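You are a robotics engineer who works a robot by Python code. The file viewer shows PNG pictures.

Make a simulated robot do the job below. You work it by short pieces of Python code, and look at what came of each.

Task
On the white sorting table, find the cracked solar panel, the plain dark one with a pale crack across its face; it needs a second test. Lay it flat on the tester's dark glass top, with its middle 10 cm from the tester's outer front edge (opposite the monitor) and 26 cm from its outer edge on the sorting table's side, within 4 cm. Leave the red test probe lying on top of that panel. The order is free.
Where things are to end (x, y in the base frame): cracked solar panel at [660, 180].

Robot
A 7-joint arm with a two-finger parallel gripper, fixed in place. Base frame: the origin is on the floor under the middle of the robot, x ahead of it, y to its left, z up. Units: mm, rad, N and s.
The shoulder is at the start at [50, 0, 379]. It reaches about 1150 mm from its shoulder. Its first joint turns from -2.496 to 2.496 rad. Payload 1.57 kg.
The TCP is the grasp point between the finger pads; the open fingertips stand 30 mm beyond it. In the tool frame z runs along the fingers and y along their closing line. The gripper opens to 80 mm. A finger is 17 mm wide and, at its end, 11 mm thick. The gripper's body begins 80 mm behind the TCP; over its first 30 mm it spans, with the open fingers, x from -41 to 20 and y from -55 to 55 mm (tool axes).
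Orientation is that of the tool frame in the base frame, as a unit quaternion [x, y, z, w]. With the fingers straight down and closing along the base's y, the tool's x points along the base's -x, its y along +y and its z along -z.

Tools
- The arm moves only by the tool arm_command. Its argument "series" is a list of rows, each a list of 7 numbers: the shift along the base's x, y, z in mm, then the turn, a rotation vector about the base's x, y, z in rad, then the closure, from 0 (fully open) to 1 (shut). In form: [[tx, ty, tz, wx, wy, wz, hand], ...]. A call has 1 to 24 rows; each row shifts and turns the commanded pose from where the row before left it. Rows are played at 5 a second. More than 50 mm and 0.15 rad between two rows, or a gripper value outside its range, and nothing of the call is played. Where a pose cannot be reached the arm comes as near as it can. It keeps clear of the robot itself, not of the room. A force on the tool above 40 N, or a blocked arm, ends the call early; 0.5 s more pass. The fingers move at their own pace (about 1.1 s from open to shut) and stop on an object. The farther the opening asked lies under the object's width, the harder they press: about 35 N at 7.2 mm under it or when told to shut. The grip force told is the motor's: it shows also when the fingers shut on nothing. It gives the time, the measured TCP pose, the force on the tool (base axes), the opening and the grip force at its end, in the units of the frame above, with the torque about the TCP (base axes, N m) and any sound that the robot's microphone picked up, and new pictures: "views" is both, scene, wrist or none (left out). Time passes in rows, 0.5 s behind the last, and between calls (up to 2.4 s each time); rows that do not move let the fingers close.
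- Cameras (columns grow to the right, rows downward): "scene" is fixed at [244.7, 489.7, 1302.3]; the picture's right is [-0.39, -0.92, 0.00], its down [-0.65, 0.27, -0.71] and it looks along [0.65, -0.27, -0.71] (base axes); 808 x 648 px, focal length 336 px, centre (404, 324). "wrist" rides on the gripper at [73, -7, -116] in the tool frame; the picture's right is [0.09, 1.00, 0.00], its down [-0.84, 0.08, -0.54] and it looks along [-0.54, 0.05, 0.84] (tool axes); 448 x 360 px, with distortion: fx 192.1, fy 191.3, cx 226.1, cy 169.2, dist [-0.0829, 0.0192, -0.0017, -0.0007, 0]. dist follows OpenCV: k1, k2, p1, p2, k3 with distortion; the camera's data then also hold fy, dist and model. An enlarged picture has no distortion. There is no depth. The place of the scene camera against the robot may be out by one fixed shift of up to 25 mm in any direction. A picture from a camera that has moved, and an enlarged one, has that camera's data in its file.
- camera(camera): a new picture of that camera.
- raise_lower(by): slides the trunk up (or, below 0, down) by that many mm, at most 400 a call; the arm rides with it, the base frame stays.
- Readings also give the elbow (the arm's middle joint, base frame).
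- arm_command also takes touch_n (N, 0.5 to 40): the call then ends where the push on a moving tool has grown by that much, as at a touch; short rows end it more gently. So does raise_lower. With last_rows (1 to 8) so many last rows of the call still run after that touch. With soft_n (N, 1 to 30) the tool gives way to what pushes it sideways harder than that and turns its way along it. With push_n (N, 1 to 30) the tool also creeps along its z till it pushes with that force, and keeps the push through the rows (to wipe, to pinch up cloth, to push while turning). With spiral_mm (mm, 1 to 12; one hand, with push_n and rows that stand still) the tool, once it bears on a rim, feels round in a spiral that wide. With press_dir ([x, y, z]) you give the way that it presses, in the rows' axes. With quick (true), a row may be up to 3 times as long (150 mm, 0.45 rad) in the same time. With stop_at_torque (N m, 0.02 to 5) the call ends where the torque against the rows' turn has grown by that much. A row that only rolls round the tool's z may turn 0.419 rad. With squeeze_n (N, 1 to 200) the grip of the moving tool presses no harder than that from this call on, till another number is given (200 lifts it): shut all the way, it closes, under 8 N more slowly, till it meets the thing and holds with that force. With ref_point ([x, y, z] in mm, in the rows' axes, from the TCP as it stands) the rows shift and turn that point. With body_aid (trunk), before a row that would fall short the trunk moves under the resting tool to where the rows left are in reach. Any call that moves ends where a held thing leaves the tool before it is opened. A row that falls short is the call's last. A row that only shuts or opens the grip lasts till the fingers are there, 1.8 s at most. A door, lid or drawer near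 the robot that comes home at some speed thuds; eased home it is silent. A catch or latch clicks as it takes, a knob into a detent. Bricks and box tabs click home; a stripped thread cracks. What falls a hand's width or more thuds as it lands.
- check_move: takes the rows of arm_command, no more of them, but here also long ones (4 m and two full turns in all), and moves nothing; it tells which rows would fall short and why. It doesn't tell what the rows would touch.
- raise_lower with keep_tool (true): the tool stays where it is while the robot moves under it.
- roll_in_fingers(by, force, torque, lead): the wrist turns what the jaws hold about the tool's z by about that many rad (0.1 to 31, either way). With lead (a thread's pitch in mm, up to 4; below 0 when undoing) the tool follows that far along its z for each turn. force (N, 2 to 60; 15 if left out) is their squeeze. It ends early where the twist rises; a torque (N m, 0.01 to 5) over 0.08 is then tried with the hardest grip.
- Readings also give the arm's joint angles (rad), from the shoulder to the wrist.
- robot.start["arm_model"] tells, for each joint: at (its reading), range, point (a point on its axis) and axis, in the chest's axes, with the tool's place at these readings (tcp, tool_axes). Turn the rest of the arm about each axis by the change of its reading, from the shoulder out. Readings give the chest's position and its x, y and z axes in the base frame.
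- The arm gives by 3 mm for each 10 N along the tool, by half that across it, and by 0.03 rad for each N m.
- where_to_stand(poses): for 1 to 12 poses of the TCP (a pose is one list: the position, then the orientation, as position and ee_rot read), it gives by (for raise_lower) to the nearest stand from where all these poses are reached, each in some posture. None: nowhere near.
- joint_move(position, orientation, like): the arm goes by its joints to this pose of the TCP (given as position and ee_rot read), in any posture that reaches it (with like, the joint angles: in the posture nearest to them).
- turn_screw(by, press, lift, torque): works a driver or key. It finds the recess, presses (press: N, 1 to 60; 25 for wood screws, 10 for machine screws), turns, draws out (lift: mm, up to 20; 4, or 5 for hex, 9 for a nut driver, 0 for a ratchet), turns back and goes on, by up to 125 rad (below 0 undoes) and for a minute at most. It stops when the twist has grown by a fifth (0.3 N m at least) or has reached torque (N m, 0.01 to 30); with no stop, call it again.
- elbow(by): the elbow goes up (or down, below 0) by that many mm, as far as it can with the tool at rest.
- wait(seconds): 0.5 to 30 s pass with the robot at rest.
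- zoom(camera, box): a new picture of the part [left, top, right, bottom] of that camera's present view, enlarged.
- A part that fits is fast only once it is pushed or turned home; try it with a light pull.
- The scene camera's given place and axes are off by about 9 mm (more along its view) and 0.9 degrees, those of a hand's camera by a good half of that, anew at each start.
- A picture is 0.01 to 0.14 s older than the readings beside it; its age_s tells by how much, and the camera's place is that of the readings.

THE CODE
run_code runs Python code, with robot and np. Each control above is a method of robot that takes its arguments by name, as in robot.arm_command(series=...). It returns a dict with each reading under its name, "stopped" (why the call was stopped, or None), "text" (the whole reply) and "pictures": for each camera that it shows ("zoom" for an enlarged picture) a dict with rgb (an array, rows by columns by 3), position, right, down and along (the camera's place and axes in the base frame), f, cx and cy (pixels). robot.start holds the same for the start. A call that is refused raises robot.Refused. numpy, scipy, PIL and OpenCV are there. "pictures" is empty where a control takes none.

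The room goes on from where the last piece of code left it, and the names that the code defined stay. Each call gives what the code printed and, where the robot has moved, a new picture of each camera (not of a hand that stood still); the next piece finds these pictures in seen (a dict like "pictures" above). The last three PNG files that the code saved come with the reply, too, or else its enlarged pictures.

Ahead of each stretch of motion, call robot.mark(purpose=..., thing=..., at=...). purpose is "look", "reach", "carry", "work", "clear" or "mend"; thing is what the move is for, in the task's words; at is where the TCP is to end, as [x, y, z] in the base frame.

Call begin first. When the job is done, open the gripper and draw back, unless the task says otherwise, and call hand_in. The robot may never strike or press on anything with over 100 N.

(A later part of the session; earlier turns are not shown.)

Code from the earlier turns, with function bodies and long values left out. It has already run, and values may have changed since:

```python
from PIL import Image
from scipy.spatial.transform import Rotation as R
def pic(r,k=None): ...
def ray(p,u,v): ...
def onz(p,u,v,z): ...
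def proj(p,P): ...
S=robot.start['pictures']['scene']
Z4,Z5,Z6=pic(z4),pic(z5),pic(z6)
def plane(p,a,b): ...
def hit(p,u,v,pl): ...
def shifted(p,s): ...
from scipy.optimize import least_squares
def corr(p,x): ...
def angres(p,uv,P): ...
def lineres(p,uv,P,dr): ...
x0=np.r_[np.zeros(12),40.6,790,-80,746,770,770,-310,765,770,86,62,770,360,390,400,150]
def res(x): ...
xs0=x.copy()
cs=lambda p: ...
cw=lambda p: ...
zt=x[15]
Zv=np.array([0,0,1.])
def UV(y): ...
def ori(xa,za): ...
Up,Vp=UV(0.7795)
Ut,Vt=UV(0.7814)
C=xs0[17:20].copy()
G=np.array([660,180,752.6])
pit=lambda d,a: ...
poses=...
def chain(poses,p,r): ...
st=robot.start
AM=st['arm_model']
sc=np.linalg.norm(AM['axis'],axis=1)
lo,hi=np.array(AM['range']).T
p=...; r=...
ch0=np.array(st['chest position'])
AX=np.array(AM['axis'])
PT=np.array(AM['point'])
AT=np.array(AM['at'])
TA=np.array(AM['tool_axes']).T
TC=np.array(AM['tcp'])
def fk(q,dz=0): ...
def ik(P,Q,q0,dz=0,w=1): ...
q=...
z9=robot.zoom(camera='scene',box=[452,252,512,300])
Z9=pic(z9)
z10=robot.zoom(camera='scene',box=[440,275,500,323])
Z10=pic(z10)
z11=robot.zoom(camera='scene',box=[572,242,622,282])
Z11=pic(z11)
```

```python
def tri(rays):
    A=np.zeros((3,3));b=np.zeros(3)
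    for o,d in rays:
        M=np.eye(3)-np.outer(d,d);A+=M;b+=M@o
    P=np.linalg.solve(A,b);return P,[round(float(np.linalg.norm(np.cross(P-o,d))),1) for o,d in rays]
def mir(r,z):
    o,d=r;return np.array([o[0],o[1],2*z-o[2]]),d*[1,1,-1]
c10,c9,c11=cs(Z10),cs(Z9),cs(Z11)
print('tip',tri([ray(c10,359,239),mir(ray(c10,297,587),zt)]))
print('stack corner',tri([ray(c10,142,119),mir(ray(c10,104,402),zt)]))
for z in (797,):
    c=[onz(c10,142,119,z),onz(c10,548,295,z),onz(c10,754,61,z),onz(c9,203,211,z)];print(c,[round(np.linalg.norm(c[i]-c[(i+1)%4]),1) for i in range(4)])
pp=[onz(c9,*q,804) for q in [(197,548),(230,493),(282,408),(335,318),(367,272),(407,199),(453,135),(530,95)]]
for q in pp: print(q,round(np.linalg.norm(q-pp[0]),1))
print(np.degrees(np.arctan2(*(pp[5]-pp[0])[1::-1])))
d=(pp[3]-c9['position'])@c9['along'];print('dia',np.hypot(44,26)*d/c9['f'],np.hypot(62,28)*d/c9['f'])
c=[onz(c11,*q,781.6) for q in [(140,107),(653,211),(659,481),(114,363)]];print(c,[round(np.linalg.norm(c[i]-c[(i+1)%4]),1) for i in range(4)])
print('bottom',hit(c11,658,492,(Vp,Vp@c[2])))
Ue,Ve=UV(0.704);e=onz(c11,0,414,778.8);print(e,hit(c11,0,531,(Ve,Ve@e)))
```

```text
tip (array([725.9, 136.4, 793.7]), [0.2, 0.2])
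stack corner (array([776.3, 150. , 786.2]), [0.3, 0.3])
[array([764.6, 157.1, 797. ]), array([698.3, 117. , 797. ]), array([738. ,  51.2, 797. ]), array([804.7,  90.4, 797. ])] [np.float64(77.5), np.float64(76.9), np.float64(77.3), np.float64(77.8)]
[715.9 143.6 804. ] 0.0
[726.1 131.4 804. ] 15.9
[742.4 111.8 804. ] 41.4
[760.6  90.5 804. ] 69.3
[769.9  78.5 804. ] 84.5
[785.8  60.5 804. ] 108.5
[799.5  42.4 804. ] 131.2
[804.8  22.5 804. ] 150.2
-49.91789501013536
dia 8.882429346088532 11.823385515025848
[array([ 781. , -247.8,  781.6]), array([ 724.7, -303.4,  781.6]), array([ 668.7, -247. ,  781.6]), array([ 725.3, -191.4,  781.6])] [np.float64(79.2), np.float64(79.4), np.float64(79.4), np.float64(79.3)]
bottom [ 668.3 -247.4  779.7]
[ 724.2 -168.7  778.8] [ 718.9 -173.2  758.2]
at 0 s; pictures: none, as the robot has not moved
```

```python
def dirn(y): return np.array([np.cos(np.radians(y)),np.sin(np.radians(y)),0])
def side(yaw,p,s=1):   # closing line in the vertical plane, camera left (s=1) or right
    d=dirn(yaw);return ori(s*np.cross(Zv,d),pit(d,p))
def under(yaw,p):      # closing line level, camera underneath
    d=dirn(yaw);return ori(-Zv-0.01*d,pit(d,p))
def at(Q,pt,off): return (np.array(pt,float)-Q.apply(off),Q)
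yp=np.degrees(0.7795)-90;yt=np.degrees(0.7814)
PG=np.array([767,87,788.])
def plan(s,pd=30):
    return [at(side(yp,pd,s),C+Vp*47+Zv*30,[0,-s*20,30]),at(side(yp,pd,s),C+Vp*47-Zv*2,[0,-s*20,30]),at(side(yp,pd,s),C-Vp*3-Zv*2,[0,-s*20,30]),
     at(side(yp,15,s),C-Vp*95+Zv*20,[0,-s*20,30]),at(side(yp,0,s),C-Vp*95,[0,0,30]),at(side(yp,0,s),C-Vp*62,[0,0,30]),at(side(yp,8,s),C-Vp*80+Zv*70,[0,0,30]),
     at(side(0,16,s),[700,0,870],[0,0,30]),at(side(yt,16,s),G-Ut*20+Zv*70,[0,0,30]),at(side(yt,16,s),G-Ut*20+Zv*18,[0,0,30]),at(side(yt,55,s),G-Ut*45+Zv*15,[0,0,30]),
     at(under(0,45),[715,120,850],[0,0,30]),at(under(-30,40),PG,[8.5,0,30]),at(under(0,40),[715,130,830],[8.5,0,30]),at(under(35,40),G+Zv*4,[8.5,0,30])]
p0,r0=np.array(st['position']),R.from_quat(st['ee_rot'])
for dz in (0,50,105):
  for s in (1,-1):
    c=robot.check_move(series=chain([(P-Zv*dz,Q) for P,Q in plan(s)],p0,r0));print(dz,s,c['text'])
print(c.keys())
for s in (1,-1):
  q=AT.copy();p,r=p0+Zv*105,r0;print(s)
  for P,Q in plan(s):
    for t in np.linspace(0,1,11)[1:]:
        q,e=ik(p+(P-p)*t,R.from_rotvec((Q*r.inv()).as_rotvec()*t)*r,q,105)
    p,r=P,Q;pts=fk(q,105)[2]
    print(np.degrees(q*sc),round(e,1),'elbow',pts[3],'wrist',pts[5])
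```

```text
0 1 would fall short: row 5, 6 (row 5: joint 3, 7 at its end (1 is at the shoulder); short by 8.0 mm and 0.052 rad; another posture of the arm reaches the last pose; with body_aid the robot looks for a place from which the rows are in reach)
0 -1 every row is in reach
50 1 would fall short: row 5, 6 (row 5: joint 3, 7 at its end (1 is at the shoulder); short by 20.0 mm and 0.105 rad; another posture of the arm reaches the last pose; with body_aid the robot looks for a place from which the rows are in reach)
50 -1 every row is in reach
105 1 would fall short: row 5, 6, 7 (row 5: joint 3 at its end (1 is at the shoulder); short by 33.0 mm and 0.175 rad; another posture of the arm reaches the last pose; with body_aid the robot looks for a place from which the rows are in reach)
105 -1 would fall short: row 13, 14, 15 (row 13: joint 3, 7 at its end (1 is at the shoulder); short by 57.0 mm and 0.349 rad; another posture of the arm reaches the last pose; with body_aid the robot looks for a place from which the rows are in reach)
dict_keys(['stopped', 'text', 'would fall short', 'pictures'])
1
[ 26.   41.5 -21.3  11.1 -19.7  76.6 126.9] 0.0 elbow [389.2 -65.4 902.4] wrist [ 615.9 -137.1  951.3]
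[ 28.3  40.2 -25.7  20.1 -18.4  69.2 132. ] 0.0 elbow [386.3 -59.8 904.5] wrist [ 616.  -137.1  919.3]
[ 28.3  29.6 -33.   40.8 -13.4  59.3 139.3] 0.0 elbow [356.3 -14.  948.9] wrist [ 580.8 -101.6  919.3]
[ 25.2  12.4 -62.2  71.1  -9.7  38.1 165.6] 0.0 elbow [299.5 118.8 934.8] wrist [495.5 -15.3 884.2]
[ 26.8  11.9 -72.   73.   -9.4  33.8 172. ] 68.7 elbow [301.5 129.9 899.9] wrist [490.6 -15.5 854.9]
[ 32.6  14.4 -72.   64.3 -11.4  36.4 172. ] 65.6 elbow [320.   99.6 892.3] wrist [515.7 -38.1 851. ]
[ 30.    9.  -71.   66.8  -9.2  37.8 171.2] 0.0 elbow [299.8 119.3 912. ] wrist [498.3 -18.1 885.6]
[ -5.4  14.5 -10.5  87.2 -42.5   7.2 144.3] 0.0 elbow [ 258.3   67.  1046.8] wrist [464.5   0.  937.5]
[-14.9  19.6   3.   99.9 -73.1 -30.  148.2] 0.0 elbow [ 287.5   54.5 1029.7] wrist [478.6   0.1 890.1]
[-15.1  24.1   5.7 101.4 -66.3 -31.8 137.2] 0.0 elbow [ 313.2   50.6 1008.5] wrist [478.6   0.1 838.1]
[ -8.   20.8 -19.8 108.9 -94.8 -32.2 172. ] 66.8 elbow [ 281.3  117.5 1011.6] wrist [483.6  20.5 918.8]
[   9.    20.3  -44.7   81.2 -131.1  -30.3  172. ] 12.4 elbow [298.1 133.4 962.5] wrist [ 533.6  110.5 1017. ]
[   2.7   25.8  -47.8  100.  -112.9   -0.8  172. ] 110.1 elbow [301.2 167.8 931.2] wrist [530.5  92.  905.9]
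[   6.6   20.9  -47.5   85.1 -127.3  -22.5  172. ] 3.1 elbow [292.6 151.6 952.7] wrist [530.9 127.3 992.5]
[ -3.1  24.1 -38.3  93.4 -84.6 -31.2 104.6] 0.0 elbow [288.7 164.1 962.8] wrist [510.7  75.5 920.6]
-1
[ 20.1  41.7 -14.4  13.8 -24.2  74.5 -54.4] 0.0 elbow [390.9 -57.4 907.9] wrist [ 616.1 -137.1  951.5]
[ 21.1  40.8 -17.   23.5 -24.5  66.9 -49. ] 0.0 elbow [388.8 -52.1 911.2] wrist [ 616.1 -137.1  919.5]
[ 20.4  31.3 -23.1  44.6 -23.   57.4 -39.5] 0.0 elbow [358.6 -11.2 956.7] wrist [ 580.9 -101.5  919.4]
[ 20.7  15.9 -57.   75.4 -20.8  36.9  -7.3] 0.0 elbow [302.9 121.1 941.2] wrist [495.6 -15.3 884.3]
[ 14.3  33.3 -72.  119.5 -94.9  37.5  96.4] 0.0 elbow [321.8 167.6 825.4] wrist [486.   -5.7 781.6]
[ 17.6  34.6 -66.1 112.5 -96.5  40.8  89.6] 0.0 elbow [343.2 138.4 839.1] wrist [509.2 -29.2 781.6]
[  4.9  25.4 -37.  106.6 -89.3  39.2  54.4] 0.0 elbow [316.  124.2 960. ] wrist [498.3 -18.1 885.7]
[  -9.9   11.5   15.3  131.8 -164.    40.9   65. ] 0.0 elbow [ 252.4  -24.4 1053.1] wrist [464.5   0.  937.5]
[ -27.9    4.7   64.5  122.2 -164.    12.9    7.4] 0.0 elbow [ 274.9 -118.7  947.8] wrist [478.5   0.1 890.1]
[ -31.6    3.7   72.   116.8 -143.1   13.2  -19.3] 0.0 elbow [ 282.9 -116.9  921.8] wrist [478.5   0.1 838.2]
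[ -15.3   20.1    5.8  106.8 -150.1  -26.1   33.1] 0.0 elbow [ 292.6   45.1 1026.7] wrist [528.2  49.4 968.3]
[   9.    20.3  -44.6   81.2 -131.1  -30.3  172. ] 12.4 elbow [298.1 133.4 962.6] wrist [ 533.6  110.5 1017. ]
[   2.7   25.8  -47.8  100.  -112.9   -0.8  172. ] 110.1 elbow [301.2 167.8 931.2] wrist [530.5  92.  905.9]
[   6.6   20.9  -47.5   85.1 -127.3  -22.5  172. ] 3.1 elbow [292.6 151.6 952.7] wrist [530.9 127.3 992.5]
[ -3.1  24.1 -38.3  93.4 -84.6 -31.2 104.6] 0.0 elbow [288.7 164.1 962.8] wrist [510.7  75.5 920.6]
at 0 s; pictures: scene, wrist
```

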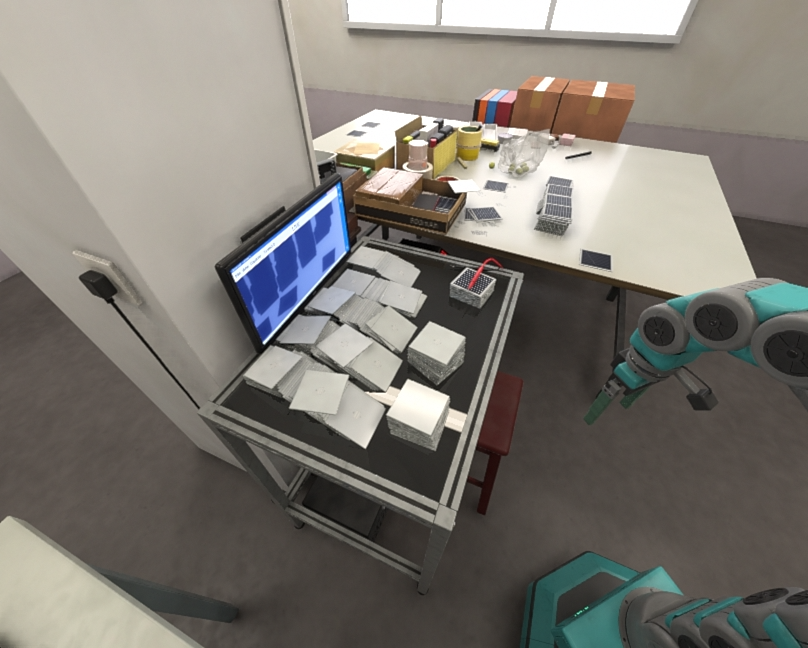

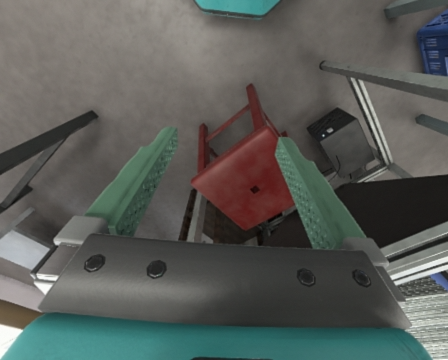

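```python
for yaw in (-30,-40,-50):
  for a in (25,30,35,40,45,50):
    P,Q=at(under(yaw,a),PG,[8.5,0,30])
    c=robot.check_move(series=chain([(P,Q)],p0,r0))['text']
    w=robot.where_to_stand(poses=[[float(a) for a in list(P)+list(Q.as_quat())]])['text']
    print(yaw,a,[int(ik(P,Q,AT,dz)[1]) for dz in (0,50,111)],c[:110],w)
```

```text
-30 25 [0, 0, 0] every row is in reach by: 100.0
-30 30 [9, 0, 0] every row is in reach by: 100.0
-30 35 [21, 3, 0] every row is in reach by: 100.0
-30 40 [34, 15, 0] every row is in reach by: 100.0
-30 45 [47, 27, 6] every row is in reach by: 100.0
-30 50 [60, 40, 18] would fall short: row 1 (row 1: the arm can't take that pose from this posture; short by 10.0 mm and 0.017 rad by: 100.0
-40 25 [23, 6, 0] every row is in reach by: 100.0
-40 30 [32, 15, 0] every row is in reach by: 100.0
-40 35 [42, 24, 6] every row is in reach by: 100.0
-40 40 [53, 34, 15] every row is in reach by: 100.0
-40 45 [64, 45, 25] would fall short: row 1 (row 1: joint 6 at its end (1 is at the shoulder); short by 11.0 mm and 0.035 rad; the by: 100.0
-40 50 [75, 55, 35] would fall short: row 1 (row 1: joint 6 at its end (1 is at the shoulder); short by 40.0 mm and 0.105 rad; the by: 100.0
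-50 25 [50, 34, 19] every row is in reach by: 100.0
-50 30 [58, 41, 25] every row is in reach by: 100.0
-50 35 [66, 49, 31] every row is in reach by: 100.0
-50 40 [74, 56, 38] would fall short: row 1 (row 1: joint 6 at its end (1 is at the shoulder); short by 24.0 mm and 0.07 rad; the  by: 100.0
-50 45 [83, 65, 45] would fall short: row 1 (row 1: joint 6 at its end (1 is at the shoulder); short by 47.0 mm and 0.14 rad; the  by: 100.0
-50 50 [92, 73, 53] would fall short: row 1 (row 1: joint 6 at its end (1 is at the shoulder); short by 73.0 mm and 0.209 rad; the by: 100.0
at 0 s; pictures: scene, wrist
```

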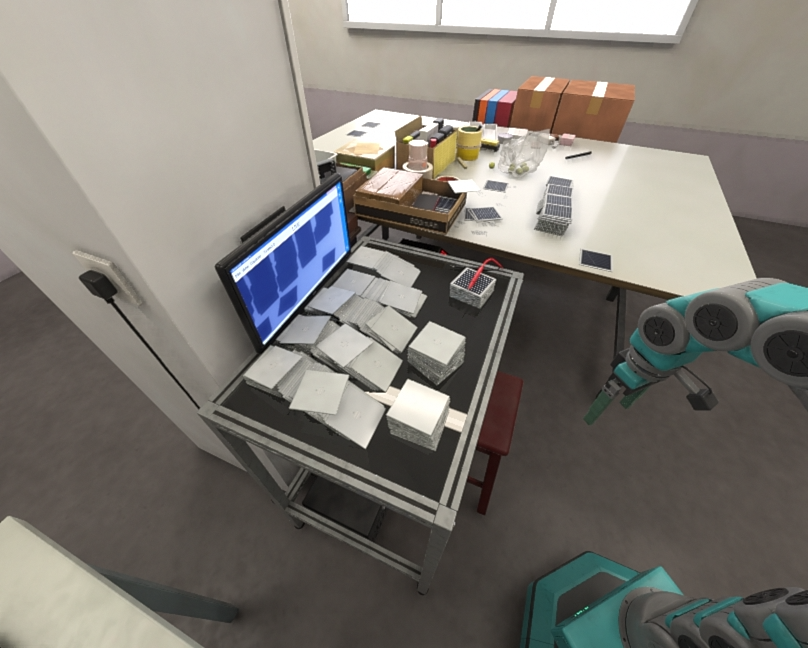

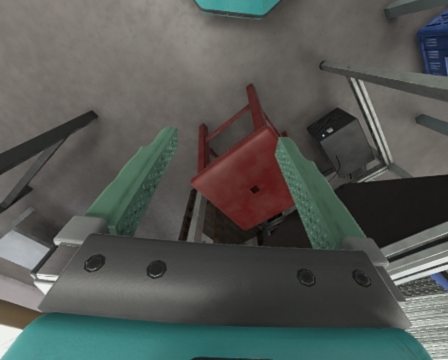

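```python
cur=dict(st)
def pose(): return np.array(cur['position'],float),R.from_quat(cur['ee_rot'])
def slerp(a,b,t): return R.from_rotvec((b*a.inv()).as_rotvec()*t)*a
def bez(ps,t):
    while len(ps)>1: ps=[(a[0]+(b[0]-a[0])*t,slerp(a[1],b[1],t)) for a,b in zip(ps,ps[1:])]
    return ps[0]
def path(segs,v=40,w=0.13,ramp=3,start=None):
    last=start or pose();dense=[last]
    for sg in segs:
        ps=[last]+list(sg);dense+=[bez(ps,t) for t in np.linspace(0,1,41)[1:]];last=ps[-1]
    s=np.r_[0,np.cumsum([max(np.linalg.norm(b[0]-a[0])/v,(b[1]*a[1].inv()).magnitude()/w,1e-9) for a,b in zip(dense,dense[1:])])]
    n=1
    while True:
        k=np.arange(n)+.5;vel=np.minimum(1,np.minimum(k,n-k)/ramp)
        if vel.sum()>=s[-1]: break
        n+=1
    out=[dense[0]]
    for t in np.cumsum(vel)/vel.sum()*s[-1]:
        i=min(np.searchsorted(s,t),len(s)-1);f=(t-s[i-1])/(s[i]-s[i-1]);out.append(bez([dense[i-1],dense[i]],f))
    return out
def rows(pa,h):
    hs=h if hasattr(h,'__len__') else [h]*(len(pa)-1)
    return [[float(x) for x in list(b[0]-a[0])+list((b[1]*a[1].inv()).as_rotvec())+[hh]] for a,b,hh in zip(pa,pa[1:],hs)]
def grid(x,y,z,n=4): return np.array(np.meshgrid(np.linspace(*x,n),np.linspace(*y,n),np.linspace(*z,n))).reshape(3,-1).T
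def hand(o):
    h=o/2;th=np.linspace(0,2*np.pi,16,endpoint=False)
    cyl=lambda r,zs:np.array([[r*np.cos(t),r*np.sin(t),z] for t in th for z in zs])
    return {'fing':np.vstack([grid((-8.5,8.5),(s*h,s*(h+11)),(5,30)) for s in (1,-1)]+[grid((-11,11),(s*h,s*(h+17)),(-80,5),6) for s in (1,-1)]),
     'body':grid((-41,20),(-55,55),(-110,-80),6),'cam':grid((52,98),(-30,16),(-150,-102)),'wrist':np.vstack([cyl(50,(-120,-140)),cyl(65,(-165,-200,-240))])}
def box(c,yaw,half): return (np.array(c,float),R.from_rotvec([0,0,yaw]),np.array(half,float))
A=xs0[13:16];E=C-57.7*Vp
boxes={'table':box(E+Ve*400-Zv*13.3,0.704,[900,400,10.5]),'tester':box(A+Ut*240-Vt*310-Zv*376,0.7814,[240,310,376]),
 'pstack':box([759.5,97,770],0.56,[42,42,17.5]),'wstack':box([604,271,785],0.55,[47,47,33]),'wstack2':box([475,360,785],0.78,[47,47,33])}
def clear(pa,o,extra=None):
    H=hand(o);out={}
    if extra is not None: H['held']=extra
    for i,(P,Q) in enumerate(pa):
        for hn,pts in H.items():
            W=Q.apply(pts)+P
            for bn,(c,Rb,hf) in boxes.items():
                d=np.abs(Rb.inv().apply(W-c))-hf;dd=(np.linalg.norm(np.maximum(d,0),axis=1)+np.minimum(d.max(1),0)).min()
                if dd<out.get((hn,bn),(60,))[0]: out[(hn,bn)]=(round(float(dd),1),i)
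    return out
def go(rs,**k):
    global cur
    r=robot.arm_command(series=rs,**k);cur=r;print(r['text']);return r
for z in (800,810,820):
    c=[onz(cs(Z5),*q,z) for q in [(242,290),(385,352),(307,462),(158,391)]];print(z,c,np.mean(c,0),[round(np.linalg.norm(c[i]-c[(i+1)%4]),1) for i in range(4)],onz(cs(S),419,406,z))
Qd=side(yp,35,-1)
H1=at(Qd,C+Vp*56+Zv*22,[0,29,30])
pa=path([[(np.array([520,-90,890.]),slerp(r0,Qd,.65)),H1]])
print(H1[0],len(pa),clear(pa,36),clear(pa,80))
print(robot.check_move(series=rows(pa,.55))['text'])
```

```text
800 [array([668.9, 255.6, 800. ]), array([604.3, 209.9, 800. ]), array([559.3, 275.5, 800. ]), array([623.4, 321. , 800. ])] [614.  265.5 800. ] [np.float64(79.1), np.float64(79.5), np.float64(78.6), np.float64(79.7)] [499.7 355.9 800. ]
810 [array([660.1, 260.4, 810. ]), array([596.8, 215.6, 810. ]), array([552.8, 279.9, 810. ]), array([615.6, 324.4, 810. ])] [606.3 270.1 810. ] [np.float64(77.5), np.float64(77.9), np.float64(77.0), np.float64(78.0)] [494.4 358.6 810. ]
820 [array([651.3, 265.1, 820. ]), array([589.4, 221.3, 820. ]), array([546.2, 284.2, 820. ]), array([607.7, 327.8, 820. ])] [598.7 274.6 820. ] [np.float64(75.9), np.float64(76.3), np.float64(75.4), np.float64(76.4)] [489.1 361.3 820. ]
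[ 758.8 -281.7  844.5] 17 {('fing', 'table'): (24.8, 16)} {('fing', 'table'): (6.8, 16)}
every row is in reach
at 0 s; pictures: scene, wrist
```

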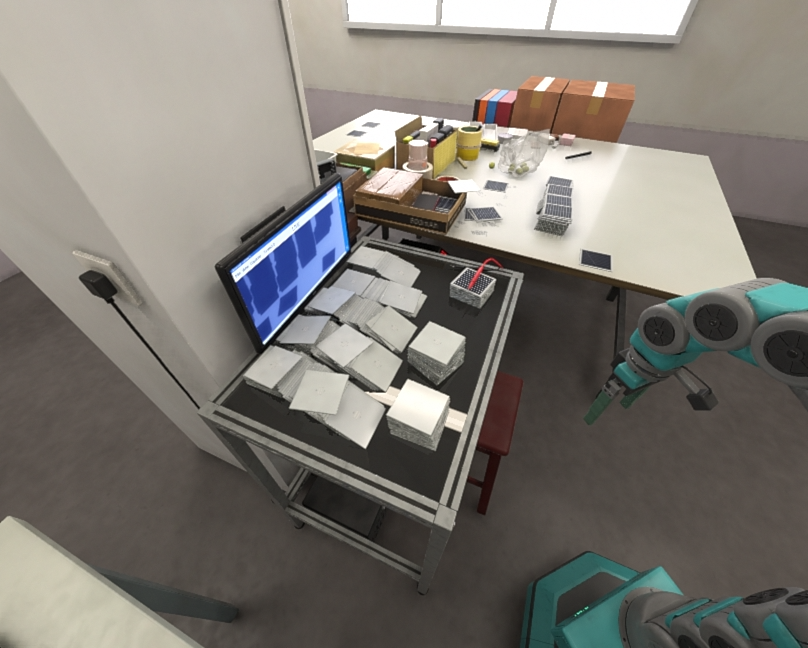

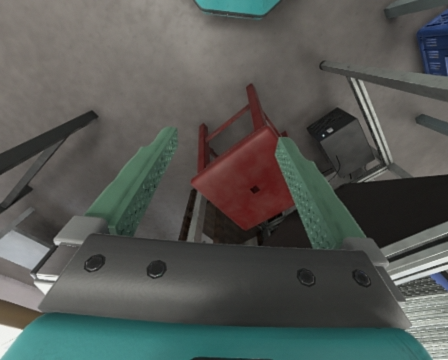

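```python
boxes['wstack']=box([610,268,776],0.5,[48,48,25]);boxes['wstack2']=box([497,357,778],0.78,[47,47,27])
H1=at(Qd,C+Vp*45+Zv*22,[0,29,30])
pa=path([[(np.array([520,-90,890.]),slerp(r0,Qd,.65)),H1]])
robot.mark(purpose='reach',thing='cracked solar panel',at=[float(a) for a in at(Qd,C+Vp*52-Zv*2,[0,29,30])[0]])
r1=go(rows(pa,.55),views='both');print(H1[0],H1[1].as_quat().round(3).tolist())
za=robot.zoom(camera='scene',box=[560,215,650,287]);ZA=pic(za)
zb=robot.zoom(camera='wrist',box=[180,90,400,267]);ZB=pic(zb)
```

```text
t: 4.3
position: [749.8, -274.8, 845.7]
ee_rot: [-0.338, 0.821, -0.426, 0.175]
force: [0.3, 0.2, 0.5]
ft_torque: [0.01, -0.02, -0.03]
gripper_width: 36.3
finger_force: 0.0
joint angles: [0.307, 0.216, -0.061, 0.099, -0.401, 0.422, -1.019]
elbow: [382.8, -66.5, 911.5]
joints allow a turn about the tool's z of: [4.014, -1.92]
trunk travel left (down, up): [-99.0, 111.0]
chest position: [1.7, 0.8, 462.8]
chest axes: [[1.0, 0.0, -0.0022], [0.0, 1.0, -0.0002], [0.0022, 0.0002, 1.0]]
[ 751.1 -273.9  844.5] [-0.337, 0.82, -0.427, 0.175]
at 4 s; pictures: scene, wrist, 070_zoom.png, 071_zoom.png
```

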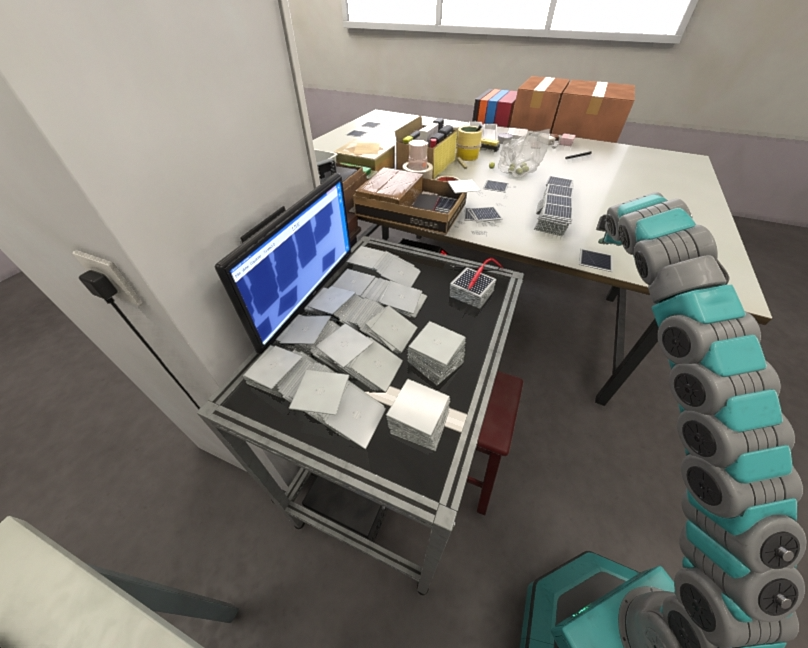

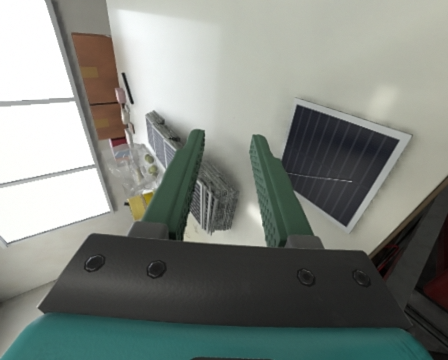

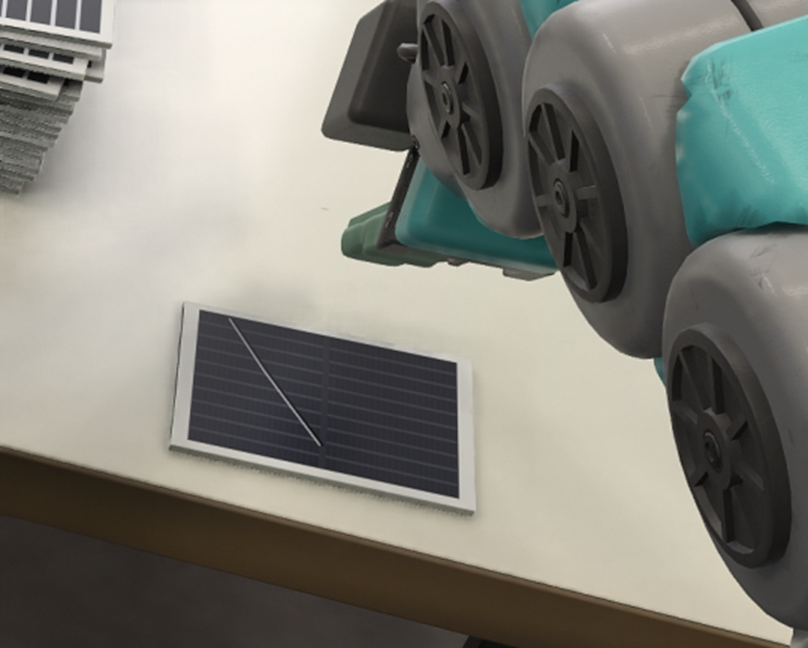

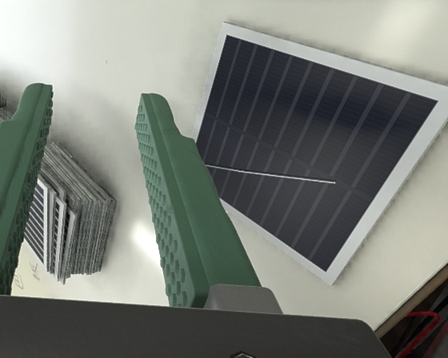

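```python
def tiles(cam,cs_,half,name):
    ps=[pic(robot.zoom(camera=cam,box=[int(u-half*1.25),int(v-half),int(u+half*1.25),int(v+half)])) for u,v in cs_]
    ims=[np.array(p['rgb']) for p in ps]
    while len(ims)%2: ims.append(ims[0]*0)
    Image.fromarray(np.vstack([np.hstack(ims[i:i+2]) for i in range(0,len(ims),2)]).astype(np.uint8)).save(name);print([i.shape for i in ims]);return ps
TB=tiles('wrist',[(298,100),(408,136),(349,228),(255,148),(198,145),(412,212)],28,'t.png')
print([proj(cw(ZB),C+39.6*(a*Up+b*Vp)) for a,b in [(-1,1),(-1,-1),(1,-1)]])
```

```text
[(358, 448, 3), (358, 448, 3), (358, 448, 3), (358, 448, 3), (358, 448, 3), (358, 448, 3)]
[array([225.1,  21.8]), array([472.4,  95.7]), array([332.9, 288.6])]
at 4 s; pictures: t.png
```

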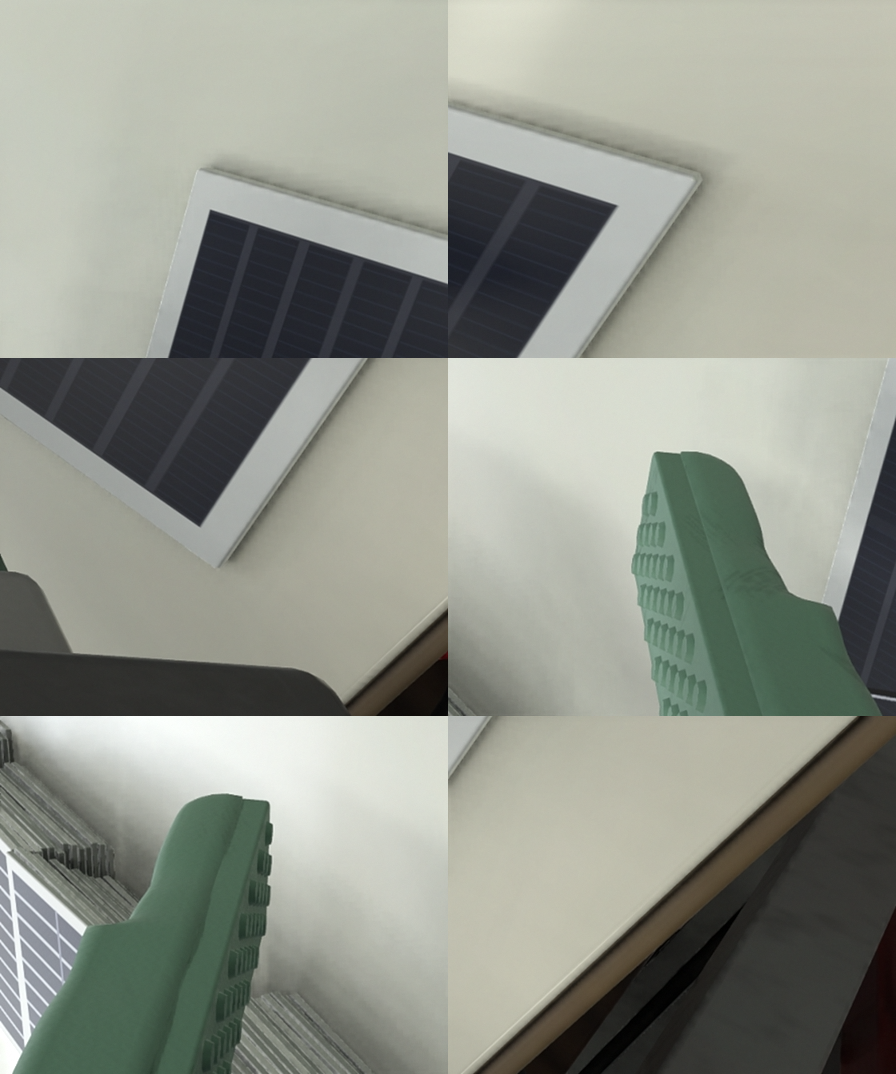

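```python
P1,Q1=pose()
def res2(x):
    s,w=x[:6],x[6:12];r=list(res(x))
    cs=lambda p:corr(p,s);cw=lambda p:corr(p,w)
    C=x[17:20];U2,V2=UV(x[20]*1e-3);L=x[21]
    for p,uv,(a,b) in [(TB[0],(200,169),(-1,1)),(TB[1],(696-448,178),(-1,-1)),(TB[2],(219,568-358),(1,-1))]: r+=list(angres(cw(p),uv,C+L/2*(a*U2+b*V2))/2)
    g=x[12]-22
    for p,uv,o in [(TB[3],(655-448,452-358),[8.5,g,30]),(TB[4],(269,801-716),[8.5,-g,30])]: r+=list(angres(cw(p),uv,P1+Q1.apply(o))/4)
    U3=UV(x[23]*1e-3)[0];E=C-x[22]*V2-[0,0,3]
    for p,uv in [(TB[5],(857-448,0)),(TB[5],(472-448,357)),(TB[3],(792-448,706-358))]: r.append(lineres(cw(p),uv,E,U3)/3)
    return np.array(r)
sol=least_squares(res2,xs0);x=sol.x
sd=np.sqrt(np.diag(np.linalg.inv(sol.jac.T@sol.jac)))
print(x,sd,sol.fun,sep='\n');xs0=x.copy()
C=x[17:20].copy();Up,Vp=UV(x[20]*1e-3);Ue,Ve=UV(x[23]*1e-3);E=C-x[22]*Vp
print('tip rel',[(P1+Q1.apply([0,29,30])-C)@a for a in (Up,Vp,Zv)])
# finger side profile in the tool frame
xa=Q1.apply([1,0,0])
for uv,xx in [((655,452),8.5),((681,453),8.5),((705,453),8),((725,462),8),((742,482),8),((760,530),8),((787,590),9),((832,606),10)]:
    print(Q1.inv().apply(hit(cw(TB[3]),uv[0]-448,uv[1]-358,(xa,xa@P1+xx))-P1))
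```

```text
[  70.6   92.6    2.3  160.8  -67.   107.6  -12.1  -15.9  -19.1 -136.8
   53.6   22.5   44.4  797.4 -134.2  798.1  749.8  693.  -252.2  816.2
  840.1   70.3   42.8  180.3  481.   420.1  612.9  128.8]
[4.  4.1 3.5 3.8 4.7 3.7 0.7 0.6 1.8 3.1 2.8 1.4 0.4 2.5 2.1 1.6 4.8 1.7
 0.4 1.5 4.2 0.5 0.5 5.2 3.5 4.6 4.7 5.3]
[  5.9   7.7   0.2  16.1  -6.7  10.8  -3.4  -4.5  -3.2 -22.8   8.9   3.7
   6.3  -5.4   0.8  -3.2  -7.    1.1  -4.    4.2   0.8   2.7   3.9  -2.9
   2.6  -3.3   3.8  -0.6  -2.1   0.2  -1.1  -3.   -0.2   1.4   0.   -4.4
   6.1 -16.1  22.8   2.7  12.7  19.2  13.6   4.1   5.2  -2.3  10.8  -9.7
  -7.9   2.2   6.    8.2  -5.2   3.8   5.3  -0.4 -14.7  -0.7 -33.2   5.4
  -2.9   1.7   5.6   9.5   1.2  -7.  -10.1  -6.6   1.9   2.2   0.1  -4.4
  -5.5  -2.5  -8.1  -1.9  -4.8   8.8   3.2   2.4  -7.4  -0.3  -4.7   0.5
   0.4   0.5   0.6  -1.6   1.5  10.5 -56.2  71.2]
tip rel [np.float64(20.594301772103137), np.float64(65.14622263587883), np.float64(-11.518234701276015)]
[ 8.5 22.  30.7]
[ 8.5 26.  30.9]
[ 8.  30.  32.2]
[ 8.  32.5 30. ]
[ 8.  33.9 24.6]
[ 8.  33.7 12.4]
[ 9.  33.5 -2.5]
[10.  37.8 -6.8]
at 4 s; pictures: none, as the robot has not moved
```

```python
def res2(x):
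    s,w=x[:6],x[6:12];r=list(res(x))
    cs=lambda p:corr(p,s);cw=lambda p:corr(p,w)
    C=x[17:20];U2,V2=UV(x[20]*1e-3);L=x[21]
    for p,uv,(a,b) in [(TB[0],(200,169),(-1,1)),(TB[1],(696-448,178),(-1,-1)),(TB[2],(219,568-358),(1,-1))]: r+=list(angres(cw(p),uv,C+L/2*(a*U2+b*V2))/2)
    g=x[12]-22
    for p,uv,o in [(TB[3],(655-448,452-358),[8.5,g,30]),(TB[4],(269,801-716),[8.5,-g,30])]: r+=list(angres(cw(p),uv,P1+Q1.apply(o))/4)
    U3=UV(x[23]*1e-3)[0];E=C-x[22]*V2-[0,0,3]
    for p,uv in [(TB[5],(857-448,0)),(TB[5],(472-448,357)),(TB[2],(344,703-358))]: r.append(lineres(cw(p),uv,E,U3)/3)
    return np.array(r)
sol=least_squares(res2,x0);x=sol.x
sd=np.sqrt(np.diag(np.linalg.inv(sol.jac.T@sol.jac)))
print(x,sd,sol.fun,sep='\n');xs0=x.copy()
C=x[17:20].copy();Up,Vp=UV(x[20]*1e-3);Ue,Ve=UV(x[23]*1e-3);E=C-x[22]*Vp
print('tip rel',[(P1+Q1.apply([0,29,30])-C)@a for a in (Up,Vp,Zv)])
for uv,xx in [((655,452),8.5),((681,453),8.5),((705,453),8),((725,462),8),((742,482),8),((760,530),8),((787,590),9),((832,606),10)]:
    print(Q1.inv().apply(hit(cw(TB[3]),uv[0]-448,uv[1]-358,(xa,xa@P1+xx))-P1))
```

```text
[   1.5   16.5   12.1  -10.8   -2.6   -9.     0.5    4.9    5.9   -1.
   -8.5   -3.1   40.9  776.7  -69.9  750.9  784.7  726.9 -249.   780.6
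  787.2   79.1   59.7  717.6  345.   380.7  455.6  109.3]
[4.1 4.4 3.1 4.2 4.5 3.3 0.5 0.7 1.6 3.3 2.8 1.5 0.4 2.1 1.8 1.6 4.4 1.6
 0.5 1.5 4.2 0.5 0.5 5.9 3.6 4.2 4.7 5. ]
[ 0.1  1.4  0.8 -1.1 -0.3 -0.9  0.2  1.4  1.  -0.2 -1.4 -0.5  0.5  0.1
 -0.3  0.3  0.3  0.1 -0.   1.1 -0.4  0.6  0.6 -0.1  0.3  0.7 -0.7  0.1
  1.   0.1  0.4 -0.9  1.2 -0.1 -0.4 -0.1  0.1  0.1 -0.2 -1.2 -0.1 -0.3
 -0.1 -0.1  0.4 -0.   0.5 -0.5 -0.2 -0.1 -0.6 -0.2 -0.3 -0.8 -1.1 -0.1
 -0.6  0.4  1.4  0.5  0.5  0.5  0.1 -0.2  0.  -0.1  0.2  0.1  0.4 -0.1
  0.1 -0.9  0.4 -0.1 -0.  -0.4  0.1  0.5  0.5  0.1 -0.2 -0.  -0.1 -1.
 -1.2 -0.7 -0.8 -1.3 -0.6  0.7 -0.6 -0.9]
tip rel [np.float64(-2.214514455936526), np.float64(42.251429423484204), np.float64(24.117121253505843)]
[ 8.5 19.8 29.2]
[ 8.5 23.1 29.6]
[ 8.  26.6 31.5]
[ 8.  28.7 29.2]
[ 8.  29.9 23.3]
[ 8.  29.7 10.2]
[ 9.  29.4 -5.4]
[10.  32.7 -9.9]
at 4 s; pictures: none, as the robot has not moved
```

```python
yp=np.degrees(x[20]*1e-3)-90;Qd=side(yp,35,-1);ztab=C[2]-2.6
tipT=C+Vp*51;tipT[2]=ztab+4
T1=at(Qd,tipT,[0,29,30])
pa=path([[(T1[0]+Zv*12,Qd),T1]],v=5,ramp=1)
rs=rows(pa,.55)+[[0,0,-1.,0,0,0,.55]]*11
robot.mark(purpose='reach',thing='cracked solar panel',at=[float(a) for a in T1[0]-Zv*5])
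r2=go(rs,touch_n=2.5)
P,Q=pose();print('tip rel',[(P+Q.apply([0,29,30])-C)@a for a in (Up,Vp,Zv)])
zb=robot.zoom(camera='wrist',box=[230,100,330,180]);ZB=pic(zb)
za=robot.zoom(camera='scene',box=[570,230,630,278]);ZA=pic(za)
```

```text
t: 7.3
position: [756.8, -280.2, 819.9]
ee_rot: [-0.338, 0.821, -0.426, 0.175]
force: [-0.3, -0.8, 0.6]
ft_torque: [0.0, -0.01, 0.02]
gripper_width: 36.2
finger_force: 0.0
joint angles: [0.314, 0.213, -0.063, 0.127, -0.408, 0.391, -0.979]
elbow: [387.9, -65.8, 903.4]
joints allow a turn about the tool's z of: [3.84, -1.92]
trunk travel left (down, up): [-99.0, 111.0]
chest position: [1.7, 0.8, 462.8]
chest axes: [[1.0, 0.0, -0.0022], [0.0, 1.0, -0.0002], [0.0022, 0.0002, 1.0]]
stopped in row 12: the force on the tool changed by as much as was asked; the commanded pose now lies on the row's line, as far along as the tool got
tip rel [np.float64(-1.099019982591115), np.float64(51.021587465386055), np.float64(-1.6828787464942252)]
at 7 s; pictures: scene, wrist, 080_zoom.png, 081_zoom.png
```

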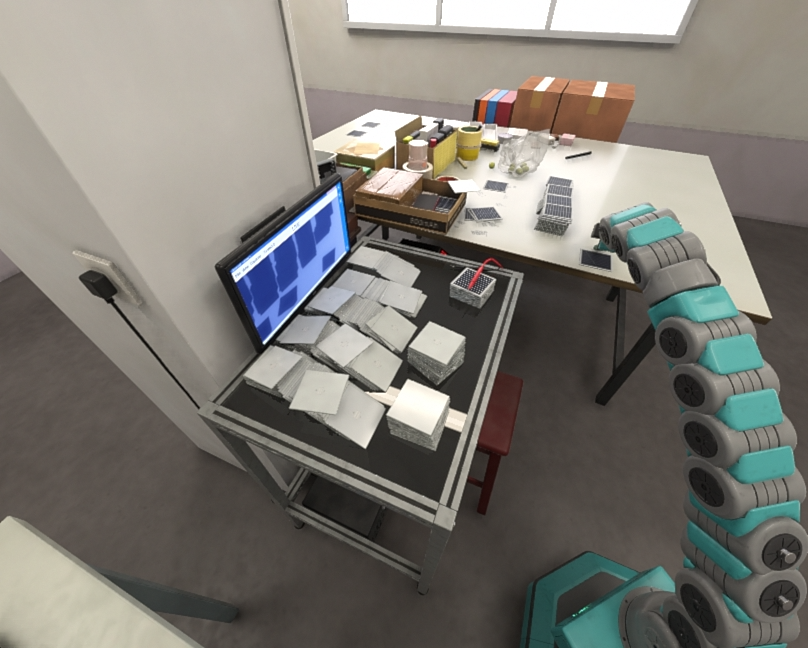

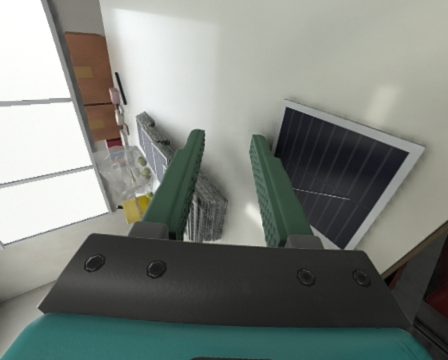

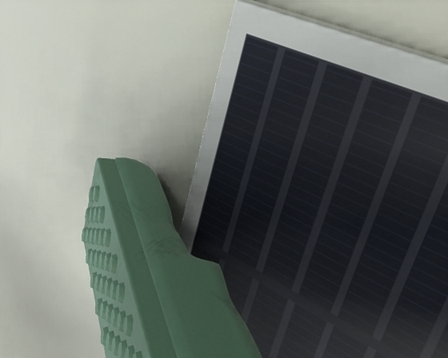

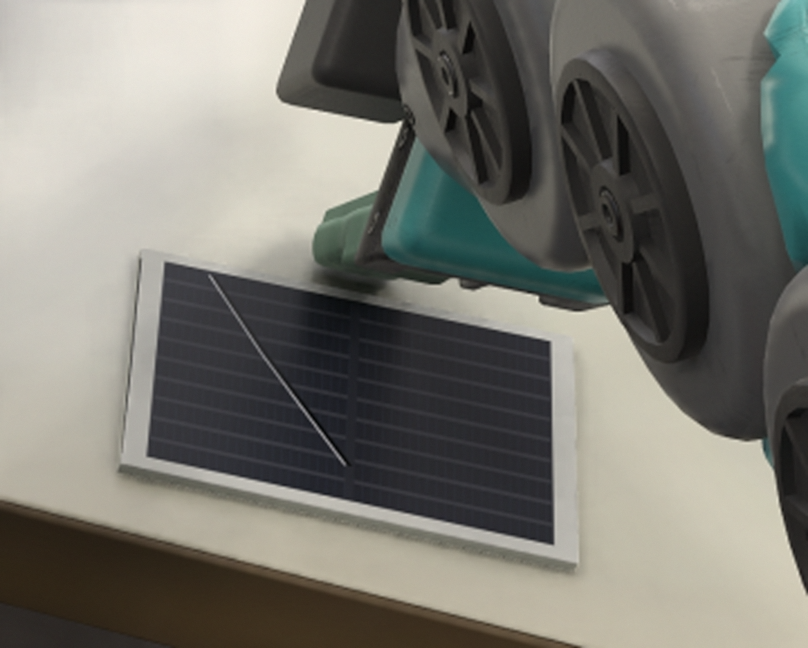

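```python
P,Q=pose();ztab=778.5
pa=path([[(P-Vp*51,Q)]],v=6,ramp=2);rs=rows(pa,.55);rs[0][2]-=0.5
robot.mark(purpose='work',thing='cracked solar panel',at=[float(a) for a in P-Vp*51])
r3=go(rs,touch_n=14)
P,Q=pose();print('tip rel',[(P+Q.apply([0,29,30])-C)@a for a in (Up,Vp,Zv)])
zb=robot.zoom(camera='wrist',box=[228,85,448,262]);ZB=pic(zb)
za=robot.zoom(camera='scene',box=[568,238,628,286]);ZA=pic(za)
```

```text
t: 10.2
position: [721.4, -244.7, 820.0]
ee_rot: [-0.338, 0.818, -0.429, 0.178]
force: [3.7, -2.9, 6.3]
ft_torque: [-0.13, -0.18, -0.03]
gripper_width: 34.8
finger_force: 0.2
joint angles: [0.307, 0.152, -0.093, 0.208, -0.403, 0.349, -0.881]
elbow: [343.4, -34.6, 932.2]
joints allow a turn about the tool's z of: [3.84, -2.094]
trunk travel left (down, up): [-99.0, 111.0]
chest position: [1.5, 0.9, 462.9]
chest axes: [[1.0, -0.0001, -0.0016], [0.0001, 1.0, -0.0004], [0.0016, 0.0004, 1.0]]
tip rel [np.float64(-0.8360585853731055), np.float64(1.2779227258776182), np.float64(-1.5065940243705427)]
at 10 s; pictures: scene, wrist, 084_zoom.png, 085_zoom.png
```

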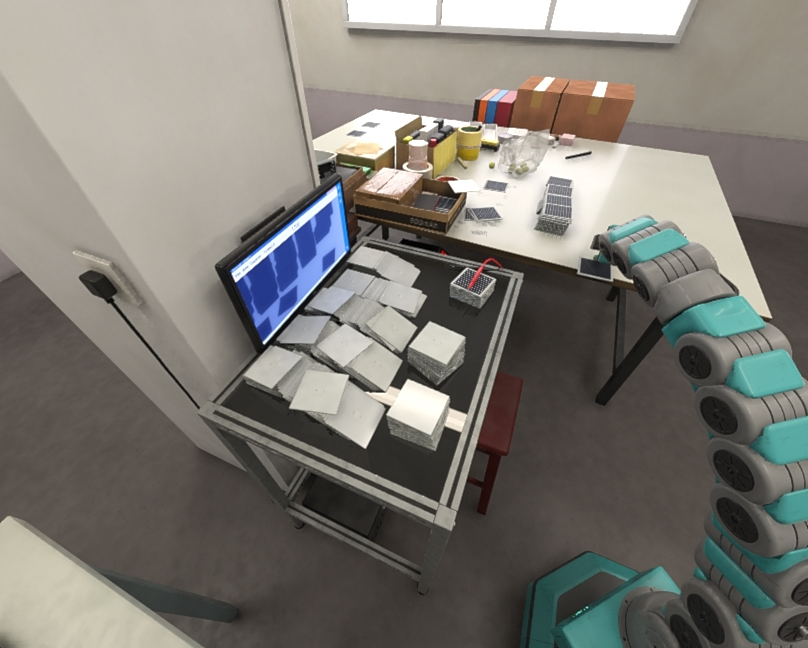

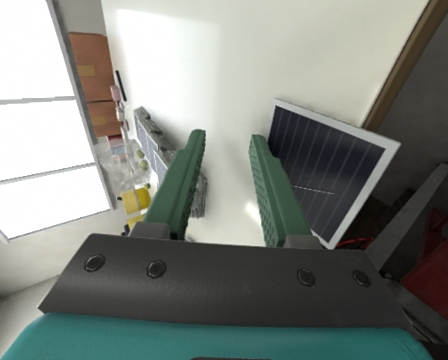

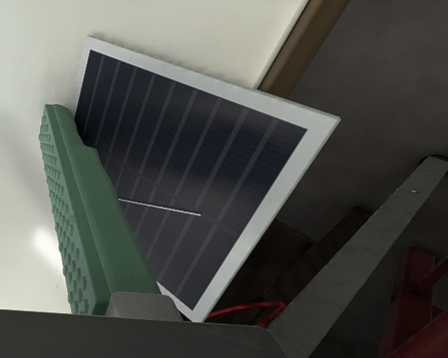

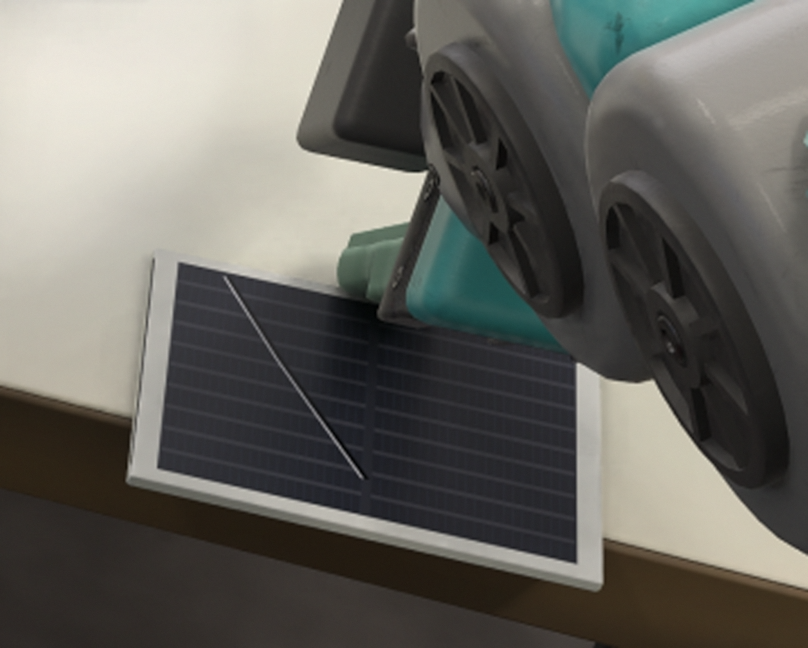

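```python
zp=C[2]
rel=lambda P:np.array([(P-C)@a for a in (Up,Vp,Zv)])
print([rel(onz(cw(ZB),*q,zp)) for q in [(88,36),(339,120),(200,322)]],rel(onz(cw(ZB),256,88,zp-3)))
print([rel(onz(cs(ZA),*q,zp)) for q in [(155,250),(128,476),(603,582)]],[rel(onz(cs(ZA),*q,zp-3)) for q in [(128,418),(605,539)]])
C2=C-Vp*41.5
Qg=side(yp,0,-1);zm=ztab+1.4
tipG=C-Vp*63.5;tipG[2]=zm
Gp=at(Qg,tipG,[0,0,30]);Pre=(Gp[0]-Vp*27,Qg)
P,Q=pose()
M1=at(side(yp,14,-1),C-Vp*62+Zv*20,[0,29,30])
segs=[[(P+Zv*18+Vp*1,Q),at(side(yp,24,-1),C-Vp*25+Zv*22,[0,29,30]),M1],[at(side(yp,6,-1),C-Vp*95+Zv*18,[0,29,30]),at(side(yp,1,-1),C-Vp*100-Zv*22,[0,29,30]),Pre]]
pa=path(segs,v=25,w=.09,ramp=2)
boxes['table']=box(E+Ve*400-Zv*12.6,x[23]*1e-3,[900,400,10.5]);boxes['panel']=box(C2-Zv*1,x[20]*1e-3,[39.6,39.6,1.3])
A=xs0[13:16];Ut,Vt=UV(xs0[16]*1e-3);yt=np.degrees(xs0[16]*1e-3);G=np.array([660,180,751.]);boxes['tester']=box(A+Ut*240-Vt*310-Zv*376,xs0[16]*1e-3,[240,310,376])
print(len(pa),clear(path(segs,v=5,w=.02),36))
for a,b in pa: print(rel(a+b.apply([0,29,30])))
rest=[Gp]+plan(-1)[6:]
print(robot.check_move(series=chain(pa[1::2]+rest,P,Q))['text'])
```

```text
[array([-39.4,  -3.4,   0. ]), array([-39.1, -81.6,   0. ]), array([ 37.9, -80.8,   0. ])] [-39.5 -62.2  -3. ]
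[array([40.4, -2.5,  0. ]), array([ 41.5, -81.6,   0. ]), array([-38.4, -81.4,   0. ])] [array([ 41.6, -57.9,  -3. ]), array([-40.3, -62.9,  -3. ])]
11 {('fing', 'table'): (0.6, 0), ('fing', 'panel'): (2.9, 0), ('body', 'table'): (59.7, 0), ('body', 'panel'): (45.5, 0)}
[-0.8  1.3 -1.5]
[-0.8  0.5  4.1]
[-0.6 -8.3 13.4]
[ -0.3 -21.8  17.8]
[ -0.1 -36.4  19.7]
[ -0.  -52.3  20.2]
[  0.  -70.   18.6]
[  0.  -85.5   8.5]
[  0.  -94.   -9.4]
[  0.  -93.5 -25.1]
[ -0.  -90.5 -29.7]
every row is in reach
at 10 s; pictures: scene, wrist
```

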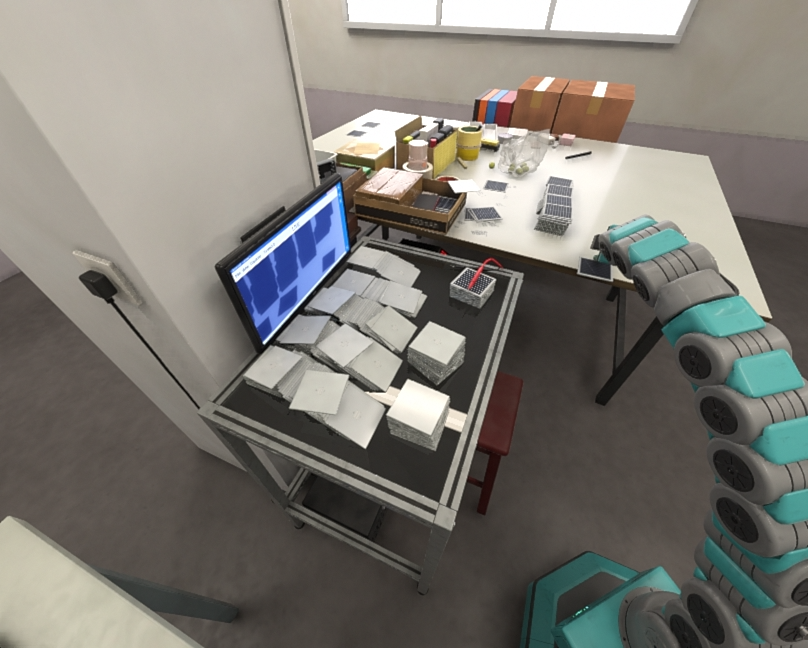

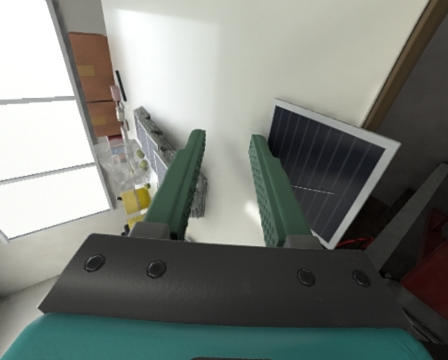

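```python
def fk(q,dz=0):
    Rm=R.from_rotvec([0,0,-q[0]]).as_matrix();p=ch0+[50,0,dz];pts=[]
    for i,ax,n,l in [(1,[0,1,0],3,72),(2,[1,0,0],2,72),(3,[0,1,0],4,72),(4,[0,0,1],1,72),(5,[0,1,0],3,60),(6,[0,0,1],1,155)]:
        M=R.from_rotvec(np.array(ax,float)*q[i]).as_matrix()
        for k in range(n):
            pts.append(p);Rm=Rm@M;p=p+Rm[:,2]*l
    return p,R.from_matrix(Rm),pts
for r in (st,r1,r3):
    p,Qf,pts=fk(r['joint angles']);print(p,r['position'],pts[8],r['elbow'],np.degrees((Qf.inv()*R.from_quat(r['ee_rot'])).as_rotvec()))
def armclear(pts):
    W=np.array(pts[:13]);out={}
    for bn,(c,Rb,hf) in boxes.items():
        d=np.abs(Rb.inv().apply(W-c))-hf;dd=(np.linalg.norm(np.maximum(d,0),axis=1)+np.minimum(d.max(1),0))
        if dd.min()<170: out[bn]=(int(dd.min()),int(dd.argmin()))
    return out
def simq(poses,n=4):
    q=np.array(cur['joint angles']);p,r=pose()
    for P,Q in poses:
        for t in np.linspace(0,1,n+1)[1:]: q,e=ik(p+(P-p)*t,slerp(r,Q,t),q)
        p,r=P,Q;pts=fk(q)[2];print(np.degrees(q*sc),round(e,1),pts[8],armclear(pts))
simq(pa[2::2]+rest)
```

```text
[387.4   5.3 754.1] [397.7, 5.0, 736.8] [158.3  20.7 993.3] [155.5, 23.0, 994.2] [0.2 0.1 0.1]
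[ 734.5 -263.7  856.3] [749.8, -274.8, 845.7] [382.3 -63.7 913.1] [382.8, -66.5, 911.5] [-0.3  0.3 -0.2]
[ 708.7 -234.5  827.5] [721.4, -244.7, 820.0] [342.3 -33.1 930.5] [343.4, -34.6, 932.2] [-0.2 -0.   0.1]
[ 18.6  25.  -12.6  50.7 -24.6  55.3 -47.8] 0.0 [339.9 -27.6 929.5] {}
[ 21.2  14.8 -23.3  70.7 -27.4  39.1 -34.8] 0.0 [304.2  20.9 929. ] {}
[ 23.4   5.3 -40.   87.2 -28.1  24.6 -18.9] 0.0 [278.9  83.2 902.5] {}
[ 23.8  -1.5 -65.8 100.9 -23.   11.2  -0.5] 0.0 [275.7 144.5 827. ] {}
[ 21.6   0.2 -72.  105.8 -48.2   9.6  31.3] 0.0 [283.4 151.7 797.7] {'tester': (165, 12)}
[ 27.4   1.8 -71.6 100.  -49.1   9.4  31.6] 0.0 [303.1 133.4 797.3] {'tester': (165, 12)}
[ 17.2   4.4 -34.5  91.6 -48.9  26.7  -3.3] 0.0 [260.9  85.3 913.6] {}
[-11.   -0.3  16.2  91.6 -52.9  18.6 -51.6] 0.0 [205.5 -40.6 958.5] {}
[ -40.5  -12.3   67.7   80.6  -46.6   34.4 -113.4] 0.0 [ 267.2 -146.8  849.8] {}
[ -31.4   -8.8   72.    92.1  -46.5   26.7 -116. ] 0.0 [ 267.7 -154.5  824.3] {}
[ -46.5   10.7   40.7   41.   -28.    85.5 -118.2] 0.0 [301.5 -29.2 933.3] {}
[-34.8  25.2  17.2  28.3 -30.6  80.4  13.7] 0.0 [312.5  68.4 953.9] {}
[-30.6  38.9   8.8  23.5 -44.9  82.4  44.7] 0.0 [374.3 135.4 901.1] {'wstack': (154, 12)}
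[-36.5  19.1  19.3  45.2 -38.   66.6  21.8] 0.0 [296.1  56.9 954.2] {}
[-41.3   4.   42.4  68.8 -35.5  52.2 -10. ] 0.0 [285.9 -46.7 919.2] {}
at 10 s; pictures: none, as the robot has not moved
```

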